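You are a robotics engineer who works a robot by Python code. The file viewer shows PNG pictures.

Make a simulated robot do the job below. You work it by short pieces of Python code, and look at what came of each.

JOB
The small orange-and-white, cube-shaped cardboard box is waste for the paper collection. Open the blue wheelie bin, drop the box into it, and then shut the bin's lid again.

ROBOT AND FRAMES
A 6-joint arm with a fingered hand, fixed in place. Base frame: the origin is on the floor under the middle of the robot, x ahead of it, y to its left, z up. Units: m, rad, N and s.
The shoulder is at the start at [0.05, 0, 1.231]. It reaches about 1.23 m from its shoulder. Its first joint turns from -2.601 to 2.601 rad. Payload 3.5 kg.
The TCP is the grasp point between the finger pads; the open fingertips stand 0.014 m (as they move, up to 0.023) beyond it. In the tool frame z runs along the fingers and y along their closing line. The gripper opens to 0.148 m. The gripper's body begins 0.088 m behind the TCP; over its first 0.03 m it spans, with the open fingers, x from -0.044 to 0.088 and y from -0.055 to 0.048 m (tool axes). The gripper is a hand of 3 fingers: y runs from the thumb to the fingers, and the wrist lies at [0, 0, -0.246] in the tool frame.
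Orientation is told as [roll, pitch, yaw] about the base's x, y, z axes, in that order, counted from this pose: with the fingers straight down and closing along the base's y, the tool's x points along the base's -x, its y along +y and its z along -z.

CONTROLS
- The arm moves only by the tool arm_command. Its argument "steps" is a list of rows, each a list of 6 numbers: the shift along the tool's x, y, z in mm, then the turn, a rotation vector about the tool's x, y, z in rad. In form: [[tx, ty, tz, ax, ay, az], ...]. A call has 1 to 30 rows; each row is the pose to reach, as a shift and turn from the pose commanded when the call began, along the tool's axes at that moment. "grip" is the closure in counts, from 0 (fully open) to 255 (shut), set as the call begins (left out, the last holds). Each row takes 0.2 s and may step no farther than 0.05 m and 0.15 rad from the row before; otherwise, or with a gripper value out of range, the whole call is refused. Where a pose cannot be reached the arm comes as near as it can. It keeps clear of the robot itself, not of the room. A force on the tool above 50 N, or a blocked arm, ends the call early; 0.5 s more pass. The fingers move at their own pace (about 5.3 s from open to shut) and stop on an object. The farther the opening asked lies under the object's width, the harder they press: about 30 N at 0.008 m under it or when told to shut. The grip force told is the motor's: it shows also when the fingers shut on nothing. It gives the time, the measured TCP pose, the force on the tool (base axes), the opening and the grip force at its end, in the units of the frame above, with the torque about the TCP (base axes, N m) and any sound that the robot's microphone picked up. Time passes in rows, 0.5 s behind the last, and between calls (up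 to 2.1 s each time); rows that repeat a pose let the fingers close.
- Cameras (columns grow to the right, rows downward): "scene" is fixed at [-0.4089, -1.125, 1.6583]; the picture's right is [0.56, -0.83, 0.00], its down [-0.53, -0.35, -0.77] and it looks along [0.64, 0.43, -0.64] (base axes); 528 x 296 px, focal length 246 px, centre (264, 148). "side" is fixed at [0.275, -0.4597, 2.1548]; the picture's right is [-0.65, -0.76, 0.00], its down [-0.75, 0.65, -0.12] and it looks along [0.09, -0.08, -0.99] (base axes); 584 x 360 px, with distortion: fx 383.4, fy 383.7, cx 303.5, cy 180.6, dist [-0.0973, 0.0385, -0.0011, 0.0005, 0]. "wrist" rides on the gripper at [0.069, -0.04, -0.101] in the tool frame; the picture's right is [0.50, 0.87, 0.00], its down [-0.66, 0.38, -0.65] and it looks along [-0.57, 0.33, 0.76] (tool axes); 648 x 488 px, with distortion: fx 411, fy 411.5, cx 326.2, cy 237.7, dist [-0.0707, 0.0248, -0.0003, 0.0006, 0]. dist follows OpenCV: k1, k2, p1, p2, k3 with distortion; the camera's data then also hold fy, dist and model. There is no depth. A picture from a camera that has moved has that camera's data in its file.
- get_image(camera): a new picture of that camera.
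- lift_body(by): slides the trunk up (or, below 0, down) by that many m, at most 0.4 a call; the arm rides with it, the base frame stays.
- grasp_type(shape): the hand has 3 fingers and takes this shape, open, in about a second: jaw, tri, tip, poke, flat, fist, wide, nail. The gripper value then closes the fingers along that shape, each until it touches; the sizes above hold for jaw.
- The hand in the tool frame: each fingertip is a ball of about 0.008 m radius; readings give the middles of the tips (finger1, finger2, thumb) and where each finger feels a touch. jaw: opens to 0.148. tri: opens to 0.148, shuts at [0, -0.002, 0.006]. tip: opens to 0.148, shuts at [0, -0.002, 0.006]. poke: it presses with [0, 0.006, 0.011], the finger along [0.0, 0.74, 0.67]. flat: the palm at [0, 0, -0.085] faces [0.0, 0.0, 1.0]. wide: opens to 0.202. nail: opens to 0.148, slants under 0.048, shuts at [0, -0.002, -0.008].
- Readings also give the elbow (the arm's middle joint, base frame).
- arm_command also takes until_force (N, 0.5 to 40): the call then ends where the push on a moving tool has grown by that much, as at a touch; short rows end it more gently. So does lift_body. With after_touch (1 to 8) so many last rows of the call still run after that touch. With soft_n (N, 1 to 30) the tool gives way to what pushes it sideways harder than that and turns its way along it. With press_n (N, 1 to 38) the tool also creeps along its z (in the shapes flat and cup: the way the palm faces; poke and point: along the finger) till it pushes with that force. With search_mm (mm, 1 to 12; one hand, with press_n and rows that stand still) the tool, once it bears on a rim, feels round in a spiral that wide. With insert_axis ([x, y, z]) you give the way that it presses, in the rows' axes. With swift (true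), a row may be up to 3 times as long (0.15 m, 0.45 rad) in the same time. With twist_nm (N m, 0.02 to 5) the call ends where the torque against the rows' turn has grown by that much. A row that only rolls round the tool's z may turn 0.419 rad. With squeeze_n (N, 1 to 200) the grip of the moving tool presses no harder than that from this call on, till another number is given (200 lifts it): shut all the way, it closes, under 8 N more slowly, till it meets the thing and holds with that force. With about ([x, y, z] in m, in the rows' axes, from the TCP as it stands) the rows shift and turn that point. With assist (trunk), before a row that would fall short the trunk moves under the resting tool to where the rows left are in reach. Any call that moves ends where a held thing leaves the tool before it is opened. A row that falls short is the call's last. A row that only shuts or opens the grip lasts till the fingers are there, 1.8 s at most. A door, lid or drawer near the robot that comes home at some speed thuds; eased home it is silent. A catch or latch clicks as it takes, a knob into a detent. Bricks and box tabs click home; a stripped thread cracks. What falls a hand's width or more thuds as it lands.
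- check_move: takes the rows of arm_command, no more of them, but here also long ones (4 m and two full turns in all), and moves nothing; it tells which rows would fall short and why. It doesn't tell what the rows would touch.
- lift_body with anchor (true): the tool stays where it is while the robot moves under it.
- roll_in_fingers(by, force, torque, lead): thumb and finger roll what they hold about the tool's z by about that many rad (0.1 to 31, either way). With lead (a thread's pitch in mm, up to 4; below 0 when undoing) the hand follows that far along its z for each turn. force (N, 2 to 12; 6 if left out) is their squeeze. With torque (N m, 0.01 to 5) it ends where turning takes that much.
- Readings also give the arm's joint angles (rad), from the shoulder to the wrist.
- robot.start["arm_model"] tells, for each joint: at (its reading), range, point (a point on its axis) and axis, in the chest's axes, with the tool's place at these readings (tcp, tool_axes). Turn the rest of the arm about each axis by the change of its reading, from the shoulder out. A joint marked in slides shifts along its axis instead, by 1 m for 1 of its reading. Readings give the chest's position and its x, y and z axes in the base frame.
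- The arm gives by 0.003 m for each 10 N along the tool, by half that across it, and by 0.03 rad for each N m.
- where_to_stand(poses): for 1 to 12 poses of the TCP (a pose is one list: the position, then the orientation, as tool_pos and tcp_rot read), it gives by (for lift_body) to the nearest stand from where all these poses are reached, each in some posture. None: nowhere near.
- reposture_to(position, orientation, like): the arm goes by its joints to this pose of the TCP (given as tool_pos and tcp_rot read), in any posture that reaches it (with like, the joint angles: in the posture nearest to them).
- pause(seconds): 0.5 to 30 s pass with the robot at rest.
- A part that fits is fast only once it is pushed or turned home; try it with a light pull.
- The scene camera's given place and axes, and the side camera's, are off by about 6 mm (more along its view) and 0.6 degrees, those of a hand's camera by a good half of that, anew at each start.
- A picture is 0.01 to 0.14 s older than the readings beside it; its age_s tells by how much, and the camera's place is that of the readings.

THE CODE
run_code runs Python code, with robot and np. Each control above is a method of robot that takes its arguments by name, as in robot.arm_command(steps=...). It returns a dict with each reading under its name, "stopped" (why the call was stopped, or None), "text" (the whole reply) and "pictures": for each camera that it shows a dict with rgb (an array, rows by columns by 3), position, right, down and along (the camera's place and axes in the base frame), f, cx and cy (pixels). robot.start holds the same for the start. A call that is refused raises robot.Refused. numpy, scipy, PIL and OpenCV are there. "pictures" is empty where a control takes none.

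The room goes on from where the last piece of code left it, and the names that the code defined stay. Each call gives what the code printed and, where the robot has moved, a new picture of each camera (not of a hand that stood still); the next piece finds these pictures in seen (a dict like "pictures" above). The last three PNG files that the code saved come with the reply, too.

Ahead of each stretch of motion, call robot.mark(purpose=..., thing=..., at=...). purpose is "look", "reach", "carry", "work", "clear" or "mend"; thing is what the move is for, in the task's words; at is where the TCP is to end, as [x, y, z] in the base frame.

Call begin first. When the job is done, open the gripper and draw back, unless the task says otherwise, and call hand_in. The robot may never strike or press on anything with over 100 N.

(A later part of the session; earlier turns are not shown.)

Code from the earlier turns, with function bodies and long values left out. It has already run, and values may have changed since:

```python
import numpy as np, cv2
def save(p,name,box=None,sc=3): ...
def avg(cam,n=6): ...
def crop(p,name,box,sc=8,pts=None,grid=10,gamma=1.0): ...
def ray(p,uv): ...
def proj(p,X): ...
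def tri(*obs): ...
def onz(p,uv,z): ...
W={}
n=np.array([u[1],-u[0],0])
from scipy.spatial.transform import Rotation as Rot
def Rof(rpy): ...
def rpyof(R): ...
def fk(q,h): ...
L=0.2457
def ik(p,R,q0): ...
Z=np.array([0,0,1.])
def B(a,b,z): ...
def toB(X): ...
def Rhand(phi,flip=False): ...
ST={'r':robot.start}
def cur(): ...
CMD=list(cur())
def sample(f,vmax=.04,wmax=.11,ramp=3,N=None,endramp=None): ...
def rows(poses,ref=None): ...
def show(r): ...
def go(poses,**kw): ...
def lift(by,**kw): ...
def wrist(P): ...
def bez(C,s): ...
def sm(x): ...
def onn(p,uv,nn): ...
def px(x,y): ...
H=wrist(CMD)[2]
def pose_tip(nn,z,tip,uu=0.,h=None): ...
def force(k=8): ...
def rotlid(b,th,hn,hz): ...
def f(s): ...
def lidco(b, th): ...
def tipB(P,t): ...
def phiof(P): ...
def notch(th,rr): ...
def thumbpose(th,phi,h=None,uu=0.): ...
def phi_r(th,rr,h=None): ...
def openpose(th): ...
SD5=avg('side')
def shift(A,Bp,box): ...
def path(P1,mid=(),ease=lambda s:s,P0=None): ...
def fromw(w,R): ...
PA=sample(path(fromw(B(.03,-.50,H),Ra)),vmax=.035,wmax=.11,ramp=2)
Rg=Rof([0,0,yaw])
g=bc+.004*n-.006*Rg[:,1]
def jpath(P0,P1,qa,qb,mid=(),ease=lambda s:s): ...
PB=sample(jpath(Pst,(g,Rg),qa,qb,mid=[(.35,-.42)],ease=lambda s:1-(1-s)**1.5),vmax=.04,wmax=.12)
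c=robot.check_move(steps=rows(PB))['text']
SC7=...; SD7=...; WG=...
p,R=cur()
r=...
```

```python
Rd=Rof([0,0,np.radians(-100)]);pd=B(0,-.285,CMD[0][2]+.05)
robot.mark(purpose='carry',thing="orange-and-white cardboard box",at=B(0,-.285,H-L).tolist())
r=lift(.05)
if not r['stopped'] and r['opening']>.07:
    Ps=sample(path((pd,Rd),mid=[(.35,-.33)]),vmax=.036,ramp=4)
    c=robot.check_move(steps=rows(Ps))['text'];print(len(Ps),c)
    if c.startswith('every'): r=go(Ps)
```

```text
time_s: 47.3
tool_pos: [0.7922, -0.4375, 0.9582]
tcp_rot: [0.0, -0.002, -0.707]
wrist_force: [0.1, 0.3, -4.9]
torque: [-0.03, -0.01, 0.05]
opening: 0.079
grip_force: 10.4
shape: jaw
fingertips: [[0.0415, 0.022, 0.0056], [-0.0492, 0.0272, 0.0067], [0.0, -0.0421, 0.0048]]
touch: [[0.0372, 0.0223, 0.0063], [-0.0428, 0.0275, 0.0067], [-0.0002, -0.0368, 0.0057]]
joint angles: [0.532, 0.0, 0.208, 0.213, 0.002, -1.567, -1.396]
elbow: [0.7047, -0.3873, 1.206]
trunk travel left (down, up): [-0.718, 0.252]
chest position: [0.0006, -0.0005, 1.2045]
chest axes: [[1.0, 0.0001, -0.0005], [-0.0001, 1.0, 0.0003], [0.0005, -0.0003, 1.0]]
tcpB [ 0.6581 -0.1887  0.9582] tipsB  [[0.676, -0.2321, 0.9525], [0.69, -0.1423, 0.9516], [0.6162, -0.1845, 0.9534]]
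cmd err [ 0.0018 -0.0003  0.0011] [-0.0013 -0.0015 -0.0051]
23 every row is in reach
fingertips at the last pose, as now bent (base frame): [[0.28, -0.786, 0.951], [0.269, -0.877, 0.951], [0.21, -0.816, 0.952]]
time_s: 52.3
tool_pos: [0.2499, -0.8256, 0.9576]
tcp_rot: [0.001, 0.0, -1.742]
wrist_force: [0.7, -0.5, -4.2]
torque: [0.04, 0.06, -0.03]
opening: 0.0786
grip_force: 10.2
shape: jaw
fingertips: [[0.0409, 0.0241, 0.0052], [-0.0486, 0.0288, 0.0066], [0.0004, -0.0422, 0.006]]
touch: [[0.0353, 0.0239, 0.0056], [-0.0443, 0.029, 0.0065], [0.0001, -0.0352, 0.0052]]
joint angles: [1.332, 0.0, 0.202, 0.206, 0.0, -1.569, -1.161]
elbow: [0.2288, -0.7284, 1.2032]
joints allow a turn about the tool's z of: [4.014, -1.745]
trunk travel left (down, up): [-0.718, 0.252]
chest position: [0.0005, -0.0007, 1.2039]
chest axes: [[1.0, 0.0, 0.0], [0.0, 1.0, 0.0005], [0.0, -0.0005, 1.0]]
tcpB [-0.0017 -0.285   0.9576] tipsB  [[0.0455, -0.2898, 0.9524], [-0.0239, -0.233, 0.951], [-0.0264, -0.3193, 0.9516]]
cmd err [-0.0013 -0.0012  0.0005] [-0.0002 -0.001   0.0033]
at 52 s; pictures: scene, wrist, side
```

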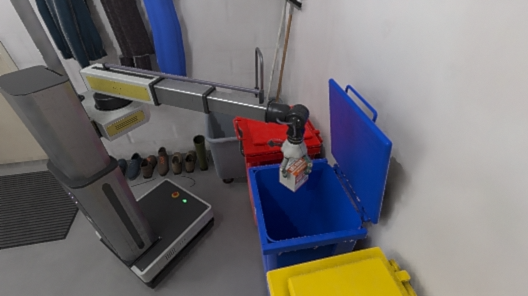

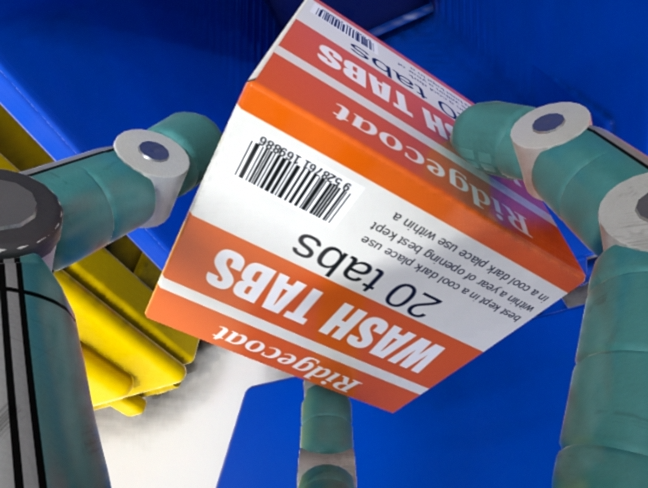

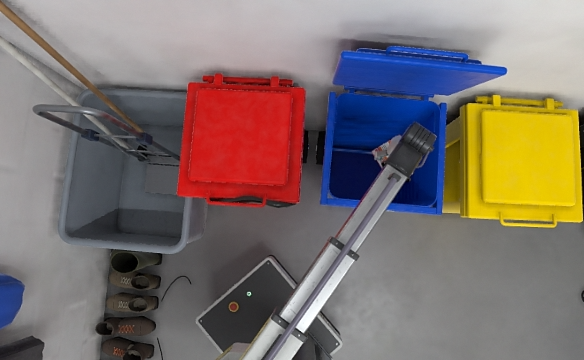

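```python
print(toB(onz(SD7,(385,201.5),.786)))
by=H-wrist(CMD)[2];print(by)
robot.mark(purpose='carry',thing="orange-and-white cardboard box",at=(CMD[0]+by*Z).tolist())
r=lift(by)
if not r['stopped']:
    robot.mark(purpose='clear',thing="orange-and-white cardboard box",at=CMD[0].tolist())
    r=go([tuple(CMD)],grip=35,squeeze_n=200)
SD8=avg('side');print('lid',shift(SD5,SD8,(440,40,520,85)))
crop(SD8,'c.png',(305,70,465,230),sc=7,gamma=.6)
```

```text
[-0.013  -0.4199  0.786 ]
-0.29700000000000015
time_s: 56.2
tool_pos: [0.2502, -0.8255, 0.6611]
tcp_rot: [0.001, -0.002, -1.742]
wrist_force: [0.2, 0.4, -4.3]
torque: [0.02, 0.05, -0.02]
opening: 0.0786
grip_force: 10.2
shape: jaw
fingertips: [[0.0409, 0.0241, 0.0052], [-0.0486, 0.0288, 0.0066], [0.0004, -0.0422, 0.006]]
touch: [[0.0361, 0.0233, 0.0058], [-0.0436, 0.0289, 0.0064], [0.0001, -0.0355, 0.0055]]
joint angles: [1.332, 0.0, 0.202, 0.206, -0.002, -1.569, -1.161]
elbow: [0.2233, -0.7269, 0.9086]
trunk travel left (down, up): [-0.421, 0.549]
chest position: [0.0, -0.0009, 0.9077]
chest axes: [[1.0, 0.0, -0.0001], [0.0, 1.0, 0.0006], [0.0001, -0.0006, 1.0]]
tcpB [-0.0015 -0.2849  0.6611] tipsB  [[0.0458, -0.2897, 0.6558], [-0.0236, -0.2329, 0.6546], [-0.0261, -0.3191, 0.6551]]
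cmd err [-0.001  -0.0011  0.001 ] [-0.0021 -0.0006  0.0033]
time_s: 58.1
tool_pos: [0.2514, -0.8248, 0.6605]
tcp_rot: [0.003, -0.002, -1.742]
wrist_force: [0.1, -0.3, -0.5]
mean force: [-0.02, -0.04, -0.95]
torque: [-0.02, 0.01, -0.01]
opening: 0.1334
grip_force: 0.0
shape: jaw
fingertips: [[0.0619, 0.0368, 0.0074], [-0.0668, 0.039, 0.0061], [-0.0014, -0.0716, 0.007]]
joint angles: [1.333, 0.0, 0.202, 0.206, 0.0, -1.567, -1.161]
elbow: [0.2261, -0.7279, 0.9054]
joints allow a turn about the tool's z of: [4.014, -1.745]
the wrist leant on something, up to 11 N
trunk travel left (down, up): [-0.421, 0.549]
chest position: [0.0003, -0.0003, 0.9065]
chest axes: [[1.0, -0.0001, 0.0], [0.0001, 1.0, 0.0003], [0.0, -0.0003, 1.0]]
heard: thud
tcpB [-0.0001 -0.2846  0.6605] tipsB  [[0.0716, -0.2915, 0.6531], [-0.0309, -0.2136, 0.6547], [-0.0436, -0.3414, 0.6533]]
cmd err [ 0.0002 -0.0004  0.0004] [-0.0025 -0.0026  0.0033]
Traceback (most recent call last):
  File "code26", line 9, in <module>
    SD8=avg('side');print('lid',shift(SD5,SD8,(440,40,520,85)))
                                ~~~~~^^^^^^^^^^^^^^^^^^^^^^^^^
  File "code20", line 5, in shift
    cc,M=cv2.findTransformECC(g(A),g(Bp),M,cv2.MOTION_TRANSLATION,(3,200,1e-7),None,3);return M[:,2],cc
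         ~~~~~~~~~~~~~~~~~~~~^^^^^^^^^^^^^^^^^^^^^^^^^^^^^^^^^^^^^^^^^^^^^^^^^^^^^^^^^
cv2.error: OpenCV(4.12.0) /io/opencv/modules/video/src/ecc.cpp:574: error: (-7:Iterations do not converge) NaN encountered. in function 'findTransformECC'
at 58 s; pictures: scene, wrist, side
```

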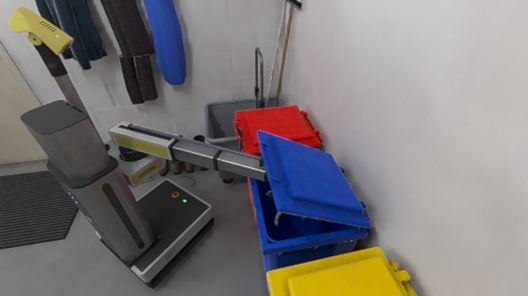

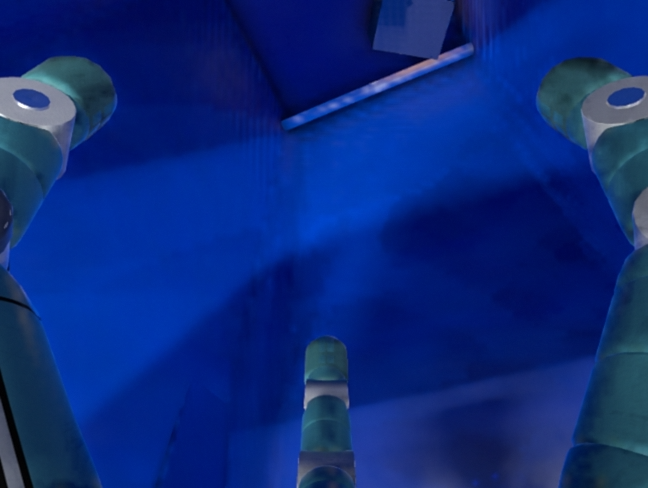

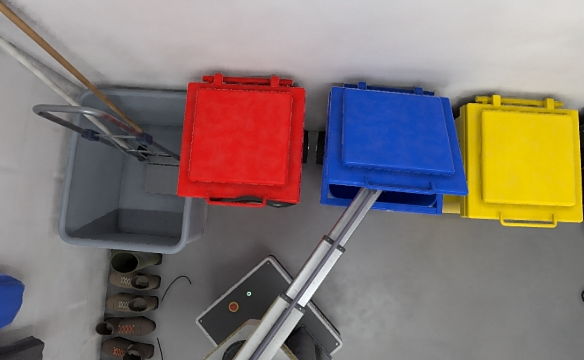

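```python
SC8=avg('scene');WH=avg('wrist',3)
print('bin',shift(SD7,SD8,(310,196,332,215)),shift(SD7,SD8,(425,206,447,222)),shift(SC7,SC8,(255,243,300,268)))
P8={'FL':((258,130.5),(328,182)),'FR':((277.5,211.5),(468,193.5))}
for k,(a,b) in P8.items():
    X,e=tri((SC8,a),(SD8,b));b=toB(X);print(k,b,np.round(e,4),np.degrees(np.arctan2(b[2]-.787,.004-b[1])))
crop(SC8,'b.png',(225,115,385,270),sc=7,gamma=.7)
crop(SD8,'c.png',(305,70,485,230),sc=7,gamma=.7)
crop(WH,'a.png',(250,0,520,150),sc=4,gamma=.5,grid=20)
```

```text
bin (array([ 0.2329, -0.1062], dtype=float32), 0.9905817781913774) (array([ 0.0226, -0.0362], dtype=float32), 0.9984622064293482) (array([ 0.2105, -0.0403], dtype=float32), 0.9954975859406616)
FL [ 0.2092 -0.3955  1.0135] [0.0008 0.0008] 29.551805339583396
FR [-0.2225 -0.3947  1.0015] [0.0056 0.0056] 28.280292267711467
at 58 s; pictures: b.png, c.png, a.png
```

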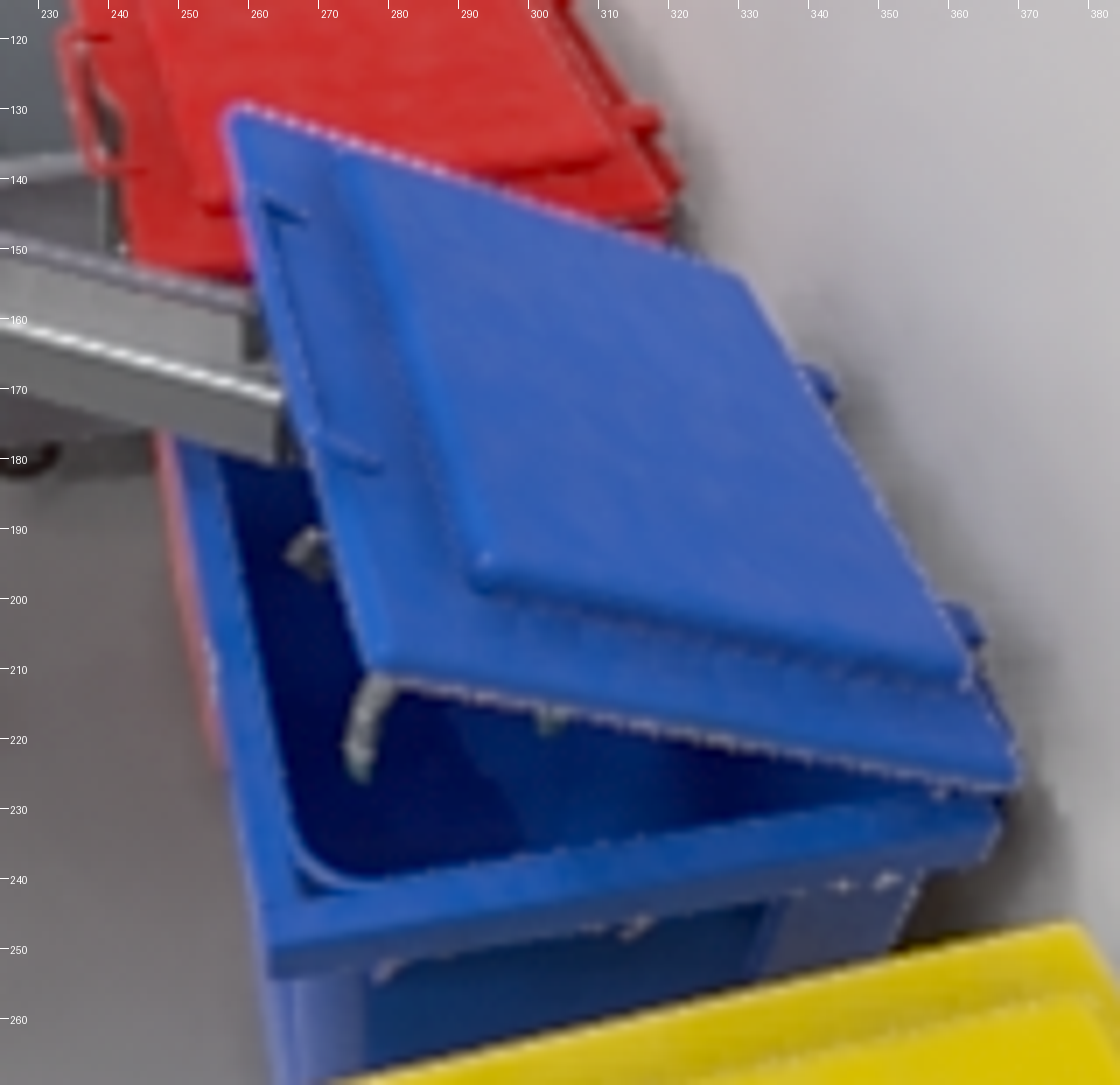

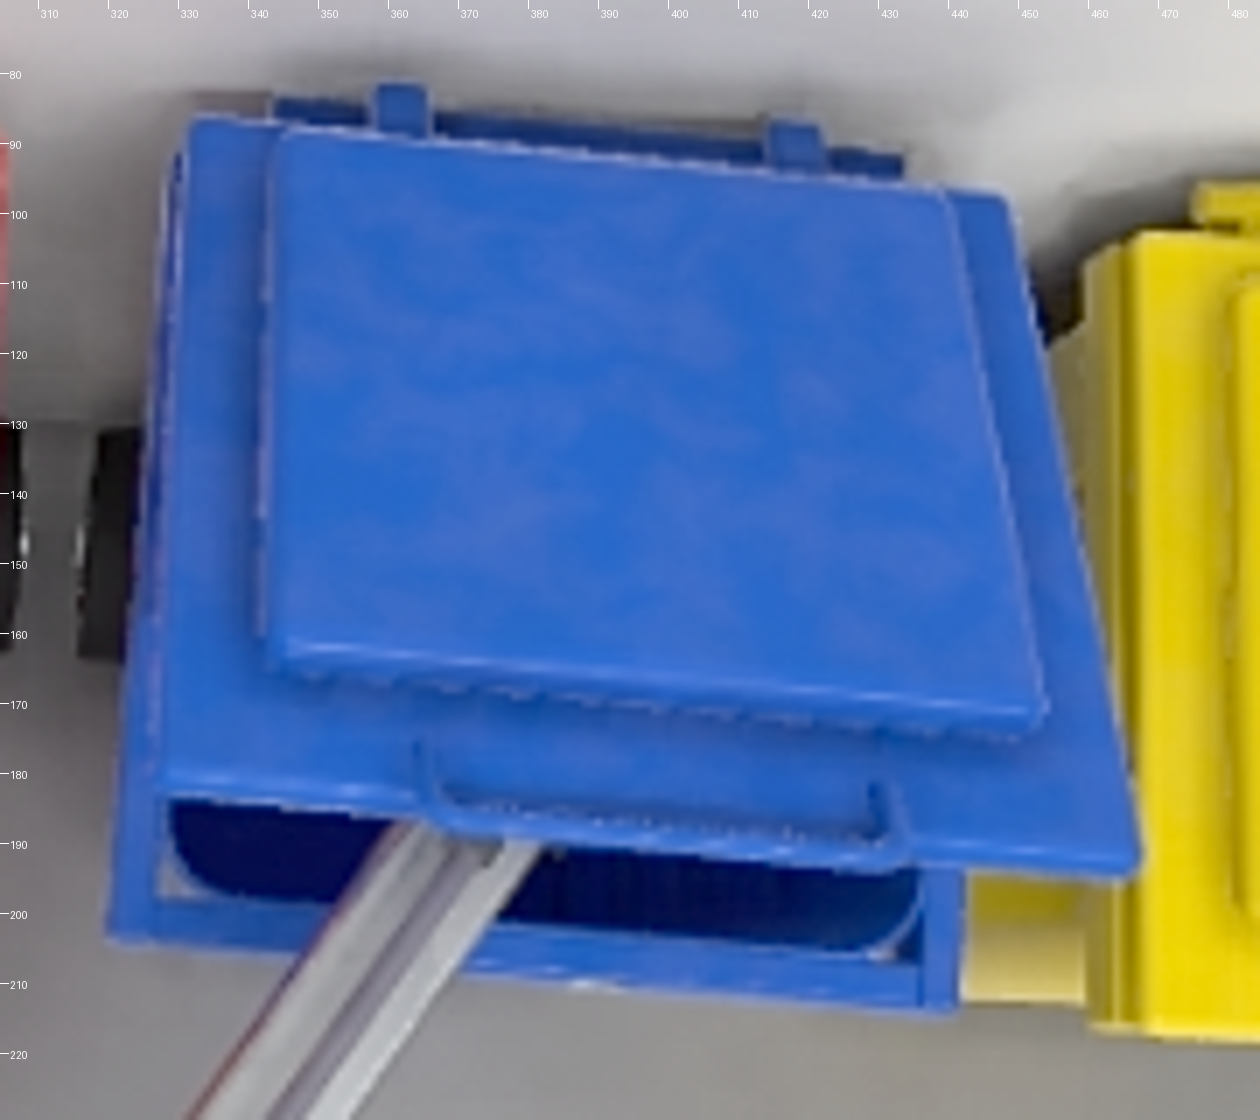

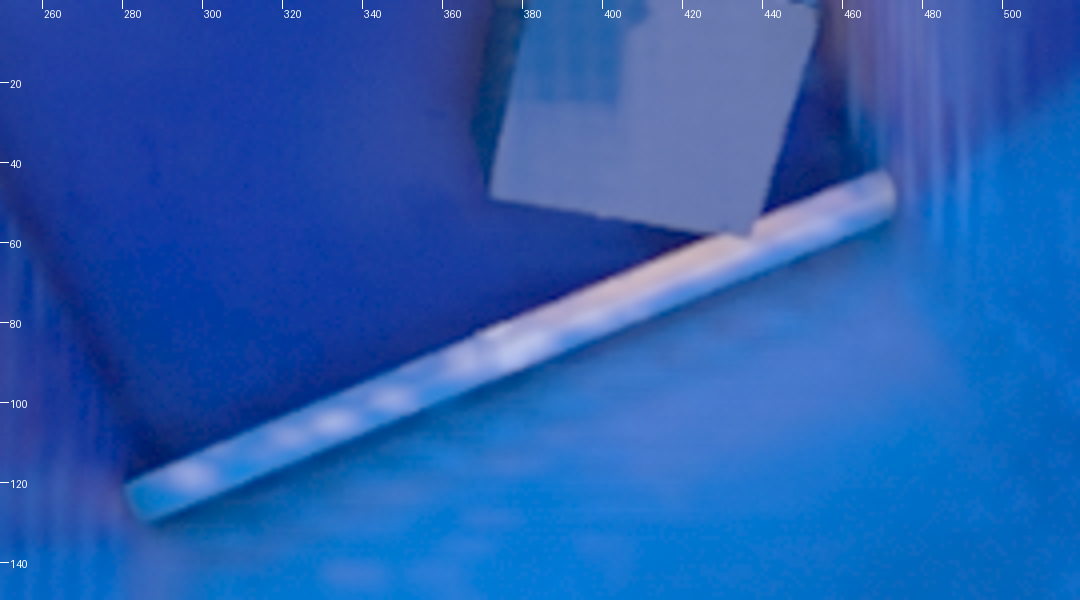

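```python
from scipy.interpolate import CubicSpline
HN,HZ=0.004,0.787
roll0=Rot.from_matrix(Rhand(-np.pi/2).T@CMD[1]).as_rotvec();print(roll0)
K=np.array([[0,-90,-.285],[4,-78,-.298],[9,-51,-.343],[13,-30,-.382],[16,-19,-.412],[19,-12,-.448],[24,-3,-.523],[30,3,-.58]])
cs=CubicSpline(K[:,0],K[:,1:],bc_type=((1,[1,-.001]),(1,[.3,-.003])))
def Pk(i):
    ph,wn=cs(i);R=Rhand(np.radians(ph))@Rot.from_rotvec(roll0*(1-sm(i/14))).as_matrix()
    return fromw(B(0,wn,H),R)
def balls(rt):
    rk=np.interp(rt,[.008,.052,.082],[.045,.066,.076]);rd=np.interp(rt,[.008,.052,.082],[.026,.063,.082])
    out=[]
    for nm,d in (('f1',(.866,.5)),('f2',(-.866,.5)),('th',(0,-1))):
        for k,rr,z,b in (('t',rt,.006,.009),('d',rd,-.013,.012),('k',rk,-.041,.013)): out.append((nm+k,np.array([d[0]*rr,d[1]*rr,z]),b))
    return out+[('body',np.array([0,0,-.115]),.05),('cam',np.array([.069,-.04,-.104]),.02),('wrist',np.array([0,0,-L]),.03)]
def report(Pp,rt):
    best=[];rim=[]
    for nm,c,b in balls(rt):
        X=toB(Pp[0]+Pp[1]@c);d=HN-X[1];e=X[2]-HZ;rr=np.hypot(d,e);al=np.arctan2(e,d)
        if rr<.452: best.append((np.degrees(al+np.arcsin(b/rr)),nm,round(rr,3)))
        elif rr<.452+b: best.append((np.degrees(al+np.sqrt(b*b-(rr-.452)**2)/rr),nm+'@edge',round(rr,3)))
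        if abs(rr-.474)<b+.0065 and nm[0]=='f': best.append((np.degrees(al+(np.sqrt((b+.0065)**2-(rr-.474)**2)-.035)/rr),nm+'@bar',round(rr,3)))
        rim.append((np.hypot(max(0,-.448-X[1],X[1]+.419),max(0,X[2]-.786))-b,nm))
    m=max(best) if best else (0,'-',0);k=min(rim);return f"lid {m[0]:.1f} by {m[1]} r={m[2]}  rim {k[0]:.3f} {k[1]}"
Ps=[Pk(i) for i in range(1,31)];q=np.array(ST['r']['joint angles'])
for i,Pp in enumerate(Ps):
    q,h=ik(*Pp,q);rt=max(.014,.072-.074*(i+1)*.2/5.3)
    print(i+1,np.round(cs(i+1),3),np.round(q[4:],2),report(Pp,rt),'| if open:',report(Pp,.072))
print(robot.check_move(steps=rows(Ps))['text'])
```

```text
[ 0.      0.     -0.6301]
1 [-88.416  -0.286] [ 0.01 -1.55 -1.15] lid 27.7 by wrist r=0.314  rim 0.044 cam | if open: lid 27.7 by wrist r=0.314  rim 0.044 cam
2 [-85.775  -0.289] [ 0.04 -1.51 -1.13] lid 27.5 by wrist r=0.316  rim 0.049 cam | if open: lid 27.5 by wrist r=0.316  rim 0.049 cam
3 [-82.247  -0.293] [ 0.07 -1.45 -1.09] lid 27.2 by wrist r=0.32  rim 0.056 cam | if open: lid 27.2 by wrist r=0.32  rim 0.056 cam
4 [-78.     -0.298] [ 0.11 -1.39 -1.05] lid 26.8 by wrist r=0.325  rim 0.064 cam | if open: lid 26.8 by wrist r=0.325  rim 0.064 cam
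5 [-73.195  -0.305] [ 0.15 -1.32 -1.  ] lid 26.2 by wrist r=0.331  rim 0.072 cam | if open: lid 26.2 by wrist r=0.331  rim 0.072 cam
6 [-67.966  -0.313] [ 0.21 -1.24 -0.96] lid 25.6 by wrist r=0.339  rim 0.080 cam | if open: lid 25.6 by wrist r=0.339  rim 0.080 cam
7 [-62.44   -0.323] [ 0.27 -1.17 -0.92] lid 24.9 by wrist r=0.348  rim 0.089 cam | if open: lid 24.9 by wrist r=0.348  rim 0.089 cam
8 [-56.742  -0.333] [ 0.33 -1.09 -0.89] lid 24.2 by wrist r=0.357  rim 0.097 cam | if open: lid 24.2 by wrist r=0.357  rim 0.097 cam
9 [-51.     -0.343] [ 0.41 -1.01 -0.87] lid 23.6 by wrist r=0.367  rim 0.105 cam | if open: lid 23.6 by wrist r=0.367  rim 0.105 cam
10 [-45.338  -0.353] [ 0.49 -0.94 -0.86] lid 23.0 by wrist r=0.376  rim 0.107 wrist | if open: lid 23.0 by wrist r=0.376  rim 0.107 wrist
11 [-39.873  -0.363] [ 0.58 -0.87 -0.87] lid 22.4 by wrist r=0.385  rim 0.102 wrist | if open: lid 22.4 by wrist r=0.385  rim 0.102 wrist
12 [-34.722  -0.372] [ 0.67 -0.81 -0.89] lid 21.9 by wrist r=0.395  rim 0.099 wrist | if open: lid 21.9 by wrist r=0.395  rim 0.099 wrist
13 [-30.     -0.382] [ 0.77 -0.77 -0.94] lid 21.4 by body r=0.278  rim 0.095 wrist | if open: lid 21.4 by body r=0.278  rim 0.095 wrist
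14 [-25.802  -0.392] [ 0.86 -0.73 -1.  ] lid 22.7 by body r=0.285  rim 0.093 wrist | if open: lid 22.7 by body r=0.285  rim 0.093 wrist
15 [-22.139  -0.402] [ 0.95 -0.7  -1.07] lid 23.6 by body r=0.293  rim 0.091 wrist | if open: lid 24.3 by f2d r=0.188  rim 0.091 wrist
16 [-19.     -0.412] [ 1.03 -0.69 -1.14] lid 24.1 by body r=0.302  rim 0.090 wrist | if open: lid 26.7 by f2d r=0.2  rim 0.090 wrist
17 [-16.352  -0.423] [ 1.1  -0.68 -1.2 ] lid 24.4 by body r=0.313  rim 0.090 wrist | if open: lid 28.1 by f2d r=0.213  rim 0.090 wrist
18 [-14.069  -0.435] [ 1.17 -0.67 -1.25] lid 24.8 by f2k r=0.252  rim 0.090 wrist | if open: lid 28.9 by f2t r=0.208  rim 0.090 wrist
19 [-12.     -0.448] [ 1.23 -0.67 -1.3 ] lid 25.0 by f1k r=0.266  rim 0.085 body | if open: lid 29.5 by f1t r=0.223  rim 0.085 body
20 [-10.023  -0.462] [ 1.29 -0.67 -1.35] lid 25.0 by f1k r=0.282  rim 0.079 body | if open: lid 29.7 by f2t r=0.239  rim 0.079 body
21 [-8.122 -0.477] [ 1.34 -0.68 -1.39] lid 24.9 by f1k r=0.298  rim 0.074 body | if open: lid 29.6 by f1t r=0.256  rim 0.074 body
22 [-6.31  -0.493] [ 1.4  -0.69 -1.44] lid 24.8 by f2k r=0.315  rim 0.069 body | if open: lid 29.5 by f2t r=0.274  rim 0.069 body
23 [-4.598 -0.508] [ 1.45 -0.7  -1.48] lid 24.8 by f2d r=0.302  rim 0.064 cam | if open: lid 29.3 by f2t r=0.291  rim 0.064 cam
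24 [-3.    -0.523] [ 1.49 -0.71 -1.51] lid 24.7 by f2d r=0.318  rim 0.061 cam | if open: lid 29.0 by f2t r=0.308  rim 0.061 cam
25 [-1.529 -0.537] [ 1.53 -0.73 -1.54] lid 24.7 by f2d r=0.333  rim 0.059 cam | if open: lid 28.8 by f2t r=0.324  rim 0.059 cam
26 [-0.211 -0.549] [ 1.57 -0.74 -1.57] lid 24.6 by f2d r=0.347  rim 0.060 cam | if open: lid 28.6 by f2t r=0.338  rim 0.060 cam
27 [ 0.928 -0.56 ] [ 1.59 -0.75 -1.59] lid 24.5 by f1d r=0.359  rim 0.062 cam | if open: lid 28.4 by f2t r=0.351  rim 0.062 cam
28 [ 1.861 -0.569] [ 1.62 -0.76 -1.6 ] lid 24.5 by f2d r=0.369  rim 0.064 cam | if open: lid 28.2 by f2t r=0.361  rim 0.064 cam
29 [ 2.561 -0.576] [ 1.64 -0.77 -1.62] lid 24.4 by f2d r=0.377  rim 0.066 cam | if open: lid 28.1 by f1t r=0.369  rim 0.063 thk
30 [ 3.   -0.58] [ 1.65 -0.77 -1.62] lid 24.4 by f2d r=0.382  rim 0.067 cam | if open: lid 28.0 by f2t r=0.374  rim 0.062 thk
every row is in reach
fingertips at the last pose, as now bent (base frame): [[0.264, -0.75, 0.956], [0.171, -0.839, 0.958], [0.223, -0.796, 0.848]]
at 58 s; pictures: scene, wrist, side
```

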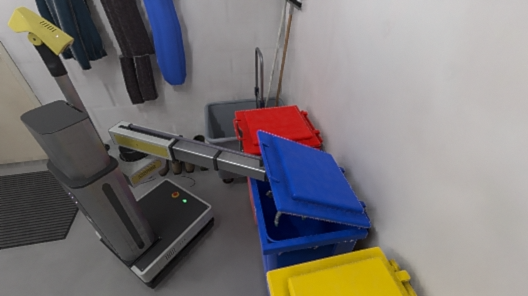

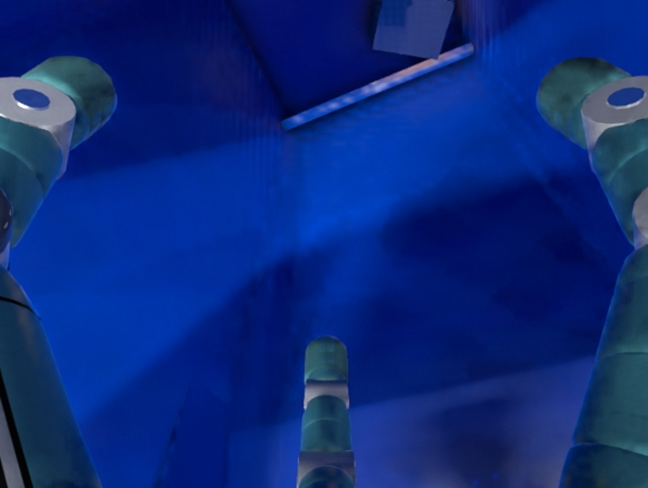

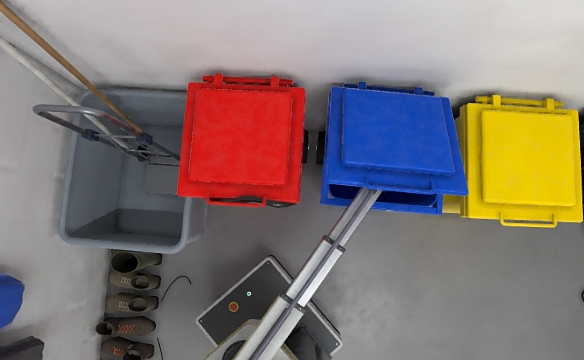

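```python
robot.mark(purpose='mend',thing="blue wheelie bin's lid",at=Ps[-1][0].tolist())
r=go(Ps,grip=235)
SC9=avg('scene');SD9=avg('side');WI=avg('wrist',3)
p,R=cur();tipsW=p+np.array(ST['r']['fingertips'])@R.T
crop(SC9,'b.png',(195,125,325,255),sc=8,gamma=.7,pts=proj(SC9,tipsW))
crop(WI,'a.png',(0,0,648,488),sc=2,grid=20,gamma=.6,pts=proj(WI,[p+R@c for _,c,_ in balls(.014)[:9]]))
```

```text
time_s: 64.7
tool_pos: [0.2155, -0.789, 0.918]
tcp_rot: [1.622, -0.002, -2.378]
wrist_force: [0.5, 1.0, -3.3]
torque: [-0.04, -0.04, 0.01]
opening: 0.0135
grip_force: 0.1
shape: jaw
fingertips: [[0.0126, 0.0081, 0.0057], [-0.0119, 0.0071, 0.0061], [0.0005, -0.0134, 0.0059]]
touch: [[0.0257, 0.0238, -0.0045], [-0.0256, 0.0246, -0.0048], -]
joint angles: [1.578, 0.0, 0.084, 0.087, 1.646, -0.773, -1.627]
elbow: [0.0464, -0.5105, 0.9071]
joints allow a turn about the tool's z of: [4.538, -1.396]
the wrist leant on something, up to 7 N
trunk travel left (down, up): [-0.421, 0.549]
chest position: [0.0003, -0.0002, 0.9064]
chest axes: [[1.0, 0.0, 0.0], [0.0, 1.0, 0.0003], [0.0, -0.0003, 1.0]]
tcpB [-0.0012 -0.3352  0.918 ] tipsB  [[0.0115, -0.3299, 0.9264], [-0.0131, -0.3295, 0.9254], [-0.0007, -0.3287, 0.9049]]
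cmd err [-0.0012 -0.0004 -0.0007] [-0.0006  0.0022 -0.0026]
at 65 s; pictures: scene, wrist, side, b.png, a.png
```

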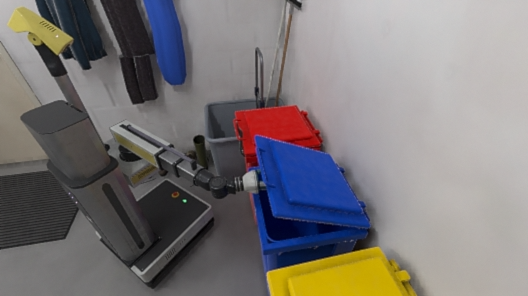

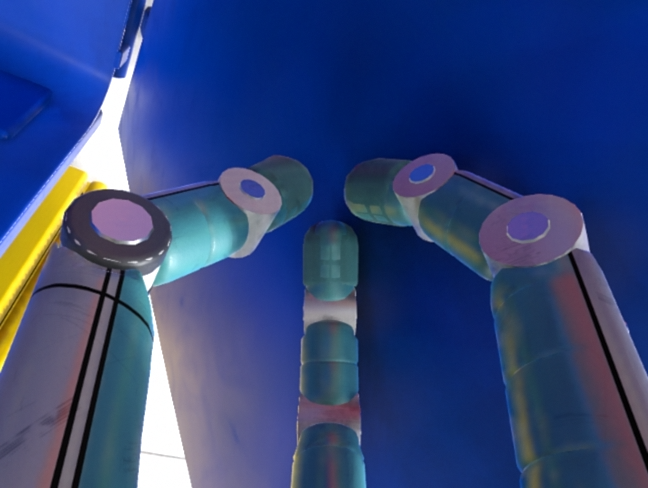

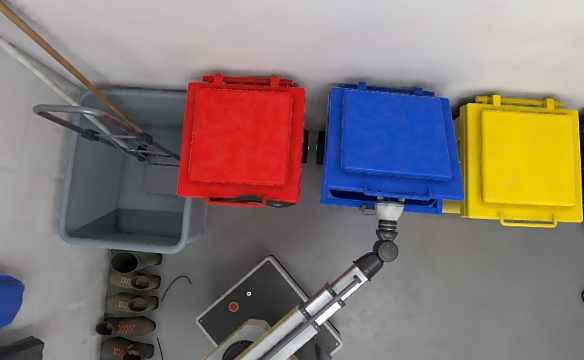

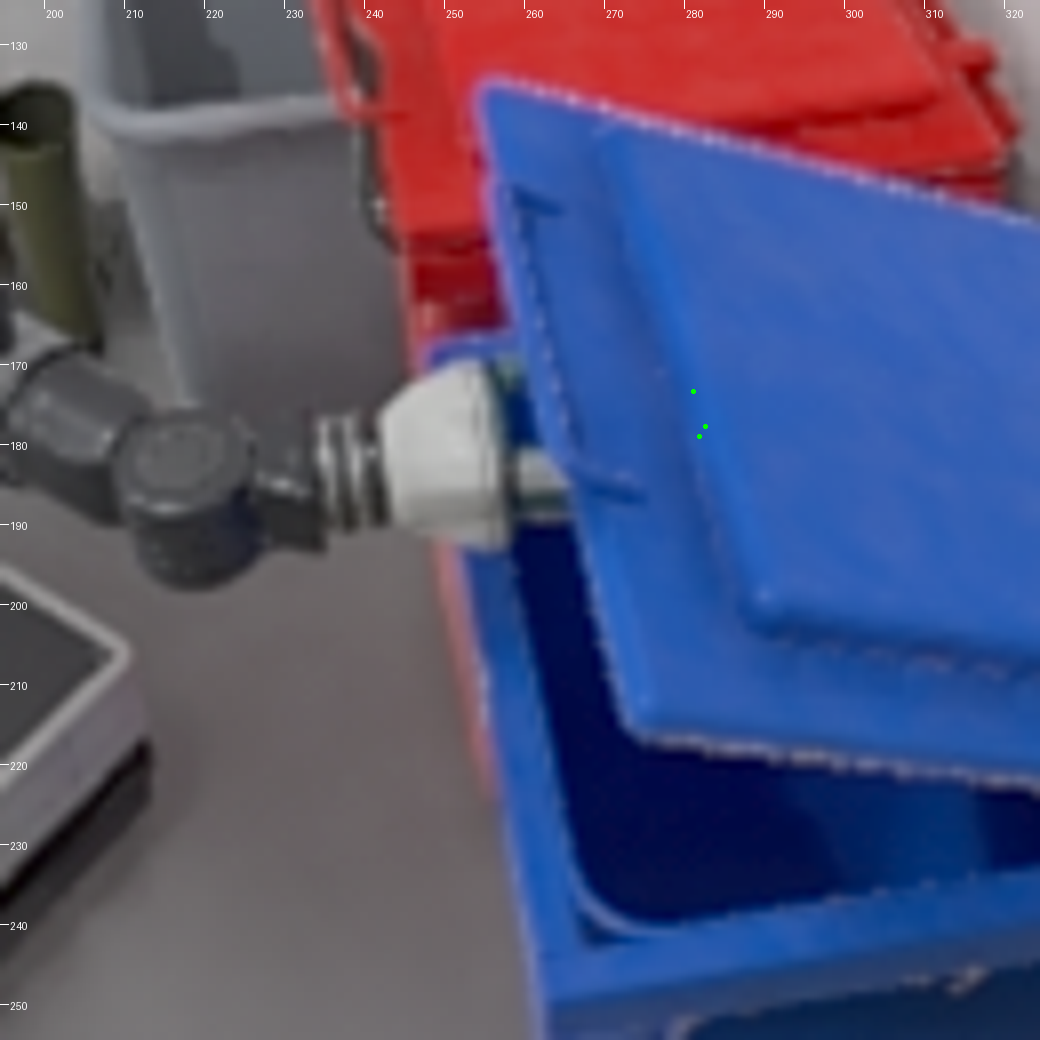

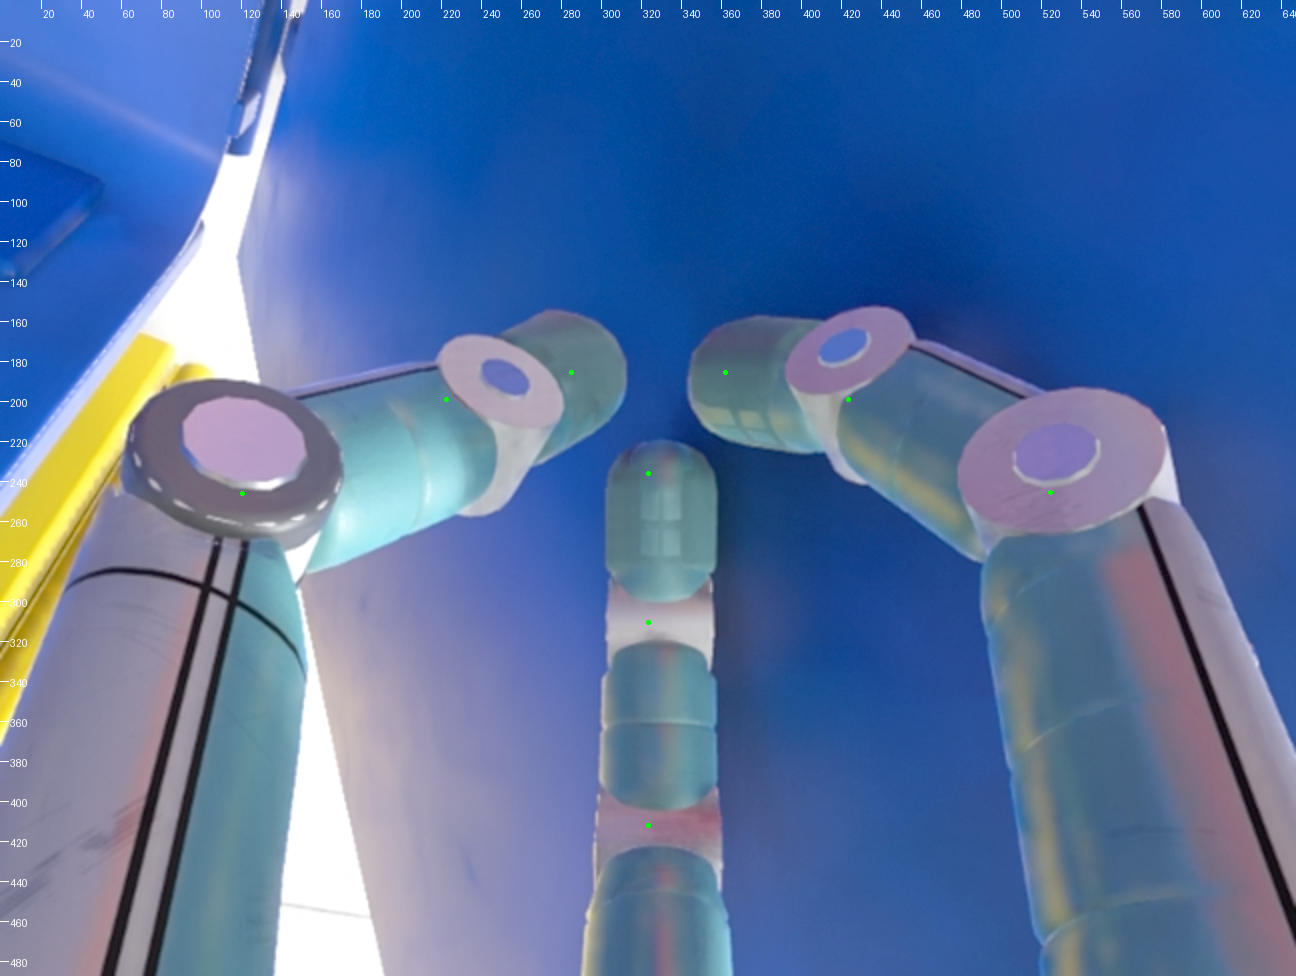

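```python
FT=(0.0075,0.006);a=tipB(CMD,FT)
def f(s):
    c=bez([a[1:],(-.39,.875),(-.445,.848),(-.457,.818)],s);return pose_tip(c[0],c[1],FT)
Ps=sample(f,vmax=.014,ramp=2,endramp=8)
for Pp in Ps: print(tipB(Pp,FT),round(np.degrees(phiof(Pp)),1),report(Pp,.014))
c=robot.check_move(steps=rows(Ps))['text'];print(c)
if c.startswith('every'):
    robot.mark(purpose='work',thing="blue wheelie bin's lid",at=Ps[-1][0].tolist())
    r=go(Ps)
    SC9=avg('scene');SD9=avg('side')
    p,R=cur();tipsW=p+np.array(ST['r']['fingertips'])@R.T
    crop(SC9,'b.png',(195,135,325,265),sc=8,gamma=.7,pts=proj(SC9,tipsW))
    crop(SD9,'c.png',(335,180,435,270),sc=10,pts=proj(SD9,tipsW),gamma=.8)
```

```text
[ 0.     -0.3323  0.9237] 2.4 lid 23.8 by f2d r=0.384  rim 0.066 cam
[ 0.     -0.339   0.9182] 1.1 lid 22.8 by f1d r=0.388  rim 0.063 cam
[-0.     -0.3491  0.9102] -0.7 lid 21.2 by f2d r=0.395  rim 0.059 cam
[-0.     -0.3593  0.9023] -2.5 lid 19.8 by f1k r=0.431  rim 0.051 thk
[ 0.     -0.3697  0.8945] -4.3 lid 18.6 by f2k r=0.438  rim 0.044 thk
[-0.     -0.3801  0.8868] -6.0 lid 17.4 by f1k r=0.446  rim 0.038 thk
[ 0.     -0.3906  0.8793] -7.8 lid 16.3 by f2k@edge r=0.454  rim 0.032 thk
[-0.     -0.4011  0.8717] -9.5 lid 14.7 by f2k@edge r=0.462  rim 0.027 thk
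[ 0.     -0.4116  0.864 ] -11.3 lid 13.1 by f1d r=0.442  rim 0.026 thk
[ 0.     -0.422   0.8562] -13.1 lid 11.9 by f1d r=0.45  rim 0.025 thd
[-0.     -0.431   0.8489] -14.8 lid 10.7 by f2d@edge r=0.457  rim 0.020 thd
[ 0.     -0.4386  0.8422] -16.3 lid 8.8 by f1d@edge r=0.464  rim 0.019 thd
[ 0.     -0.4447  0.8361] -17.8 lid 7.3 by f2t r=0.452  rim 0.021 tht
[-0.     -0.4495  0.8306] -19.1 lid 6.5 by f1t@edge r=0.456  rim 0.017 tht
[ 0.     -0.4529  0.8258] -20.2 lid 5.5 by f2t@edge r=0.459  rim 0.014 tht
[-0.     -0.4551  0.822 ] -21.1 lid 4.6 by f1t@edge r=0.461  rim 0.013 tht
[ 0.     -0.4564  0.8194] -21.8 lid 3.6 by f1d@bar r=0.477  rim 0.012 tht
[ 0.    -0.457  0.818] -22.1 lid 3.4 by f2d@bar r=0.478  rim 0.012 tht
every row is in reach
fingertips at the last pose, as now bent (base frame): [[0.14, -0.693, 0.819], [0.123, -0.709, 0.819], [0.126, -0.695, 0.799]]
time_s: 68.8
tool_pos: [0.1255, -0.6957, 0.8143]
tcp_rot: [1.186, -0.003, -2.376]
wrist_force: [-1.5, 1.3, -4.0]
torque: [-0.04, 0.01, 0.04]
opening: 0.0119
grip_force: 0.1
shape: jaw
fingertips: [[0.0116, 0.0062, 0.0071], [-0.0116, 0.0061, 0.0064], [0.0005, -0.0134, 0.0059]]
touch: [[0.027, 0.0241, -0.0091], [-0.0272, 0.0243, -0.0078], -]
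joint angles: [1.724, 0.0, 0.047, 0.051, 1.101, -0.974, -1.295]
elbow: [-0.0194, -0.4297, 0.9065]
joints allow a turn about the tool's z of: [4.189, -1.571]
trunk travel left (down, up): [-0.421, 0.549]
chest position: [0.0002, -0.0001, 0.9064]
chest axes: [[1.0, 0.0, 0.0001], [0.0, 1.0, 0.0002], [-0.0001, -0.0002, 1.0]]
tcpB [-0.0013 -0.4649  0.8143] tipsB  [[0.0103, -0.456, 0.8173], [-0.0129, -0.4567, 0.8176], [-0.0009, -0.4644, 0.7997]]
cmd err [-0.0006 -0.0013  0.001 ] [-0.0029  0.0014 -0.0006]
at 69 s; pictures: scene, wrist, side, b.png, c.png
```

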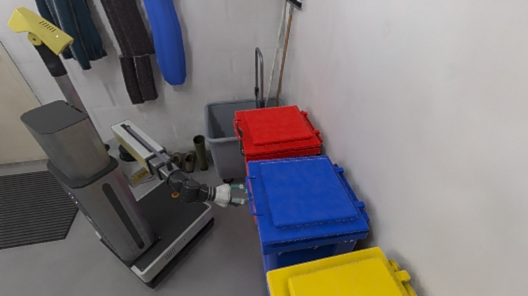

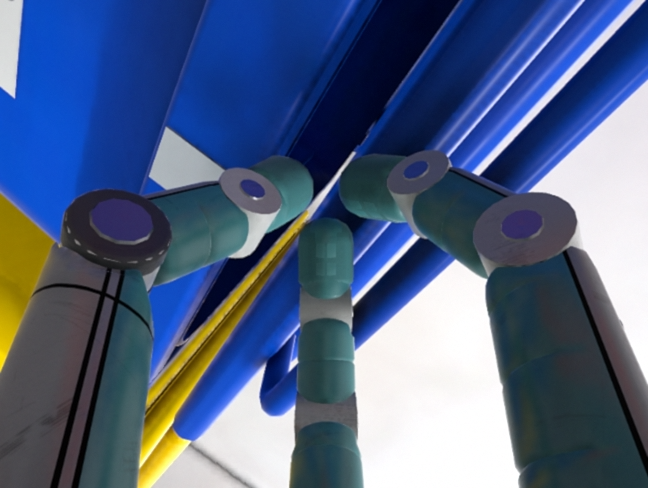

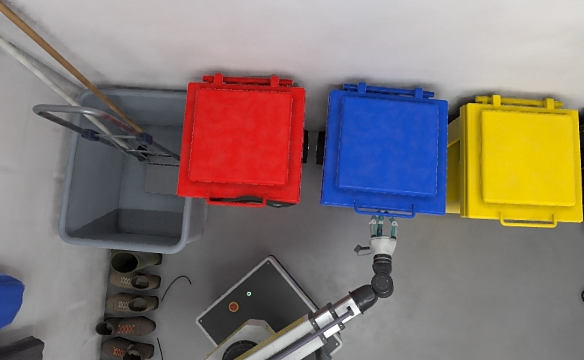

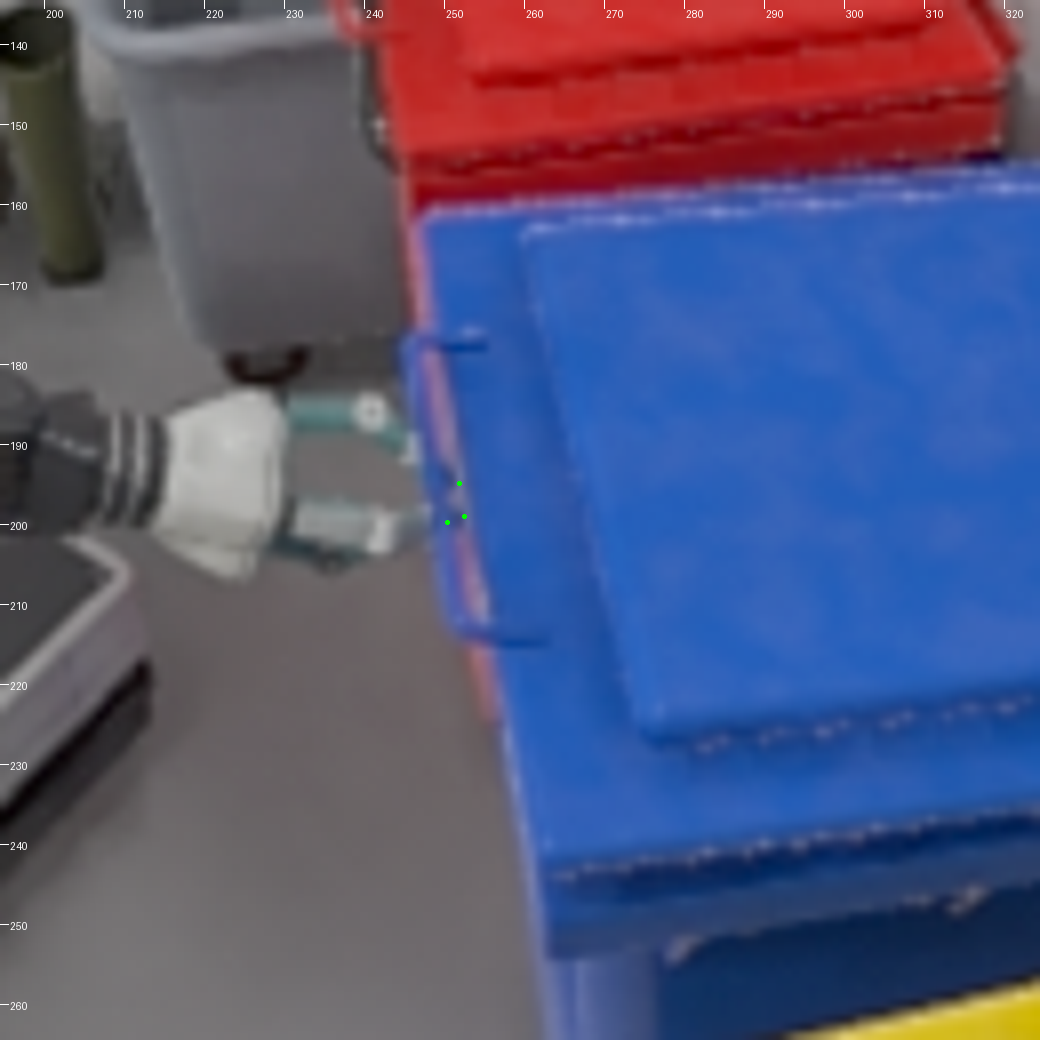

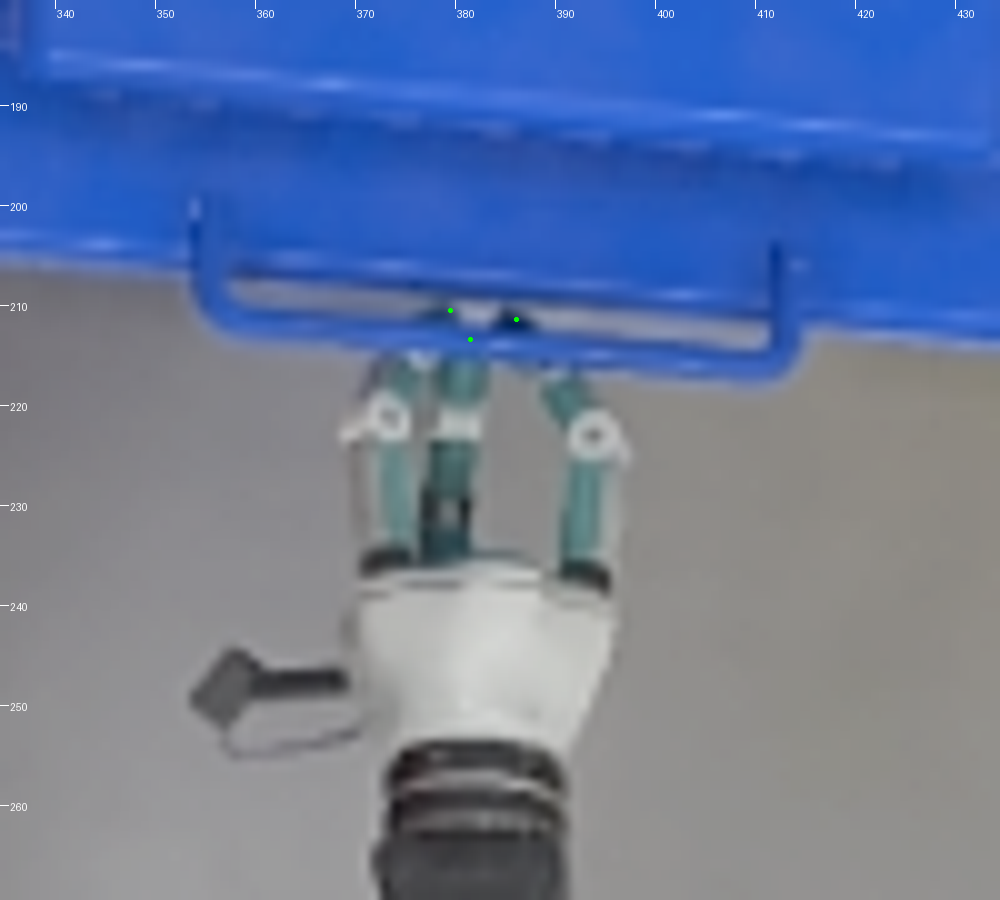

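```python
a=tipB(CMD,FT)
def f(s):
    c=bez([a[1:],(-.459,.805),(-.458,.792),(-.462,.786)],s);return pose_tip(c[0],c[1],FT)
Ps=sample(f,vmax=.004,ramp=1,endramp=1)
robot.mark(purpose='work',thing="blue wheelie bin's lid",at=Ps[-1][0].tolist())
r=go(Ps)
if not r['stopped'] and 'touch:' not in r['text']:
    p0,Rr=CMD
    Ps=sample(lambda s:(p0-.16*s*n,Rr),vmax=.012,ramp=0,endramp=22)
    c=robot.check_move(steps=rows(Ps))['text'];print(len(Ps),c)
    robot.mark(purpose='clear',thing="blue wheelie bin's lid",at=Ps[-1][0].tolist())
    if c.startswith('every'): r=go(Ps,grip=0)
SCe=avg('scene');SDe=avg('side')
```

```text
time_s: 71.0
tool_pos: [0.122, -0.691, 0.7839]
tcp_rot: [1.048, 0.002, -2.375]
wrist_force: [0.4, 0.5, 0.0]
torque: [0.03, -0.02, 0.01]
opening: 0.0124
grip_force: 0.0
shape: jaw
fingertips: [[0.0123, 0.0078, 0.0061], [-0.0115, 0.0068, 0.0056], [0.0005, -0.0134, 0.0059]]
joint angles: [1.71, 0.0, 0.049, 0.054, 0.939, -1.009, -1.196]
elbow: [-0.0125, -0.4406, 0.9062]
joints allow a turn about the tool's z of: [4.189, -1.745]
trunk travel left (down, up): [-0.421, 0.549]
chest position: [0.0003, 0.0, 0.9064]
chest axes: [[1.0, 0.0002, 0.0], [-0.0002, 1.0, 0.0], [0.0, 0.0, 1.0]]
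tcpB [-0.0006 -0.4707  0.7839] tipsB  [[0.0117, -0.4615, 0.7876], [-0.0121, -0.4624, 0.787], [-0.0, -0.4723, 0.7693]]
cmd err [-0.0002 -0.0006  0.0014] [-0.0006 -0.0034  0.0004]
25 every row is in reach
fingertips at the last pose, as now bent (base frame): [[0.026, -0.574, 0.787], [0.008, -0.59, 0.786], [0.01, -0.574, 0.768]]
time_s: 76.4
tool_pos: [0.0115, -0.5746, 0.7823]
tcp_rot: [1.044, 0.001, -2.375]
wrist_force: [0.1, 0.0, 0.9]
torque: [-0.02, 0.0, 0.03]
opening: 0.1476
grip_force: 0.0
shape: jaw
fingertips: [[0.071, 0.0411, 0.0063], [-0.0711, 0.0408, 0.005], [-0.0007, -0.082, 0.006]]
joint angles: [1.986, 0.0, 0.009, 0.012, 1.011, -1.239, -1.367]
elbow: [-0.0954, -0.329, 0.9066]
joints allow a turn about the tool's z of: [4.363, -1.571]
trunk travel left (down, up): [-0.421, 0.549]
chest position: [0.0002, 0.0, 0.9064]
chest axes: [[1.0, 0.0, 0.0001], [0.0, 1.0, 0.0], [-0.0001, 0.0, 1.0]]
tcpB [ 0.0005 -0.6312  0.7823] tipsB  [[0.0715, -0.6051, 0.8147], [-0.0706, -0.6063, 0.815], [-0.0001, -0.6672, 0.7084]]
cmd err [ 0.0002  0.0005 -0.0002] [0.0016 0.0001 0.0004]
at 76 s; pictures: scene, wrist, side
```

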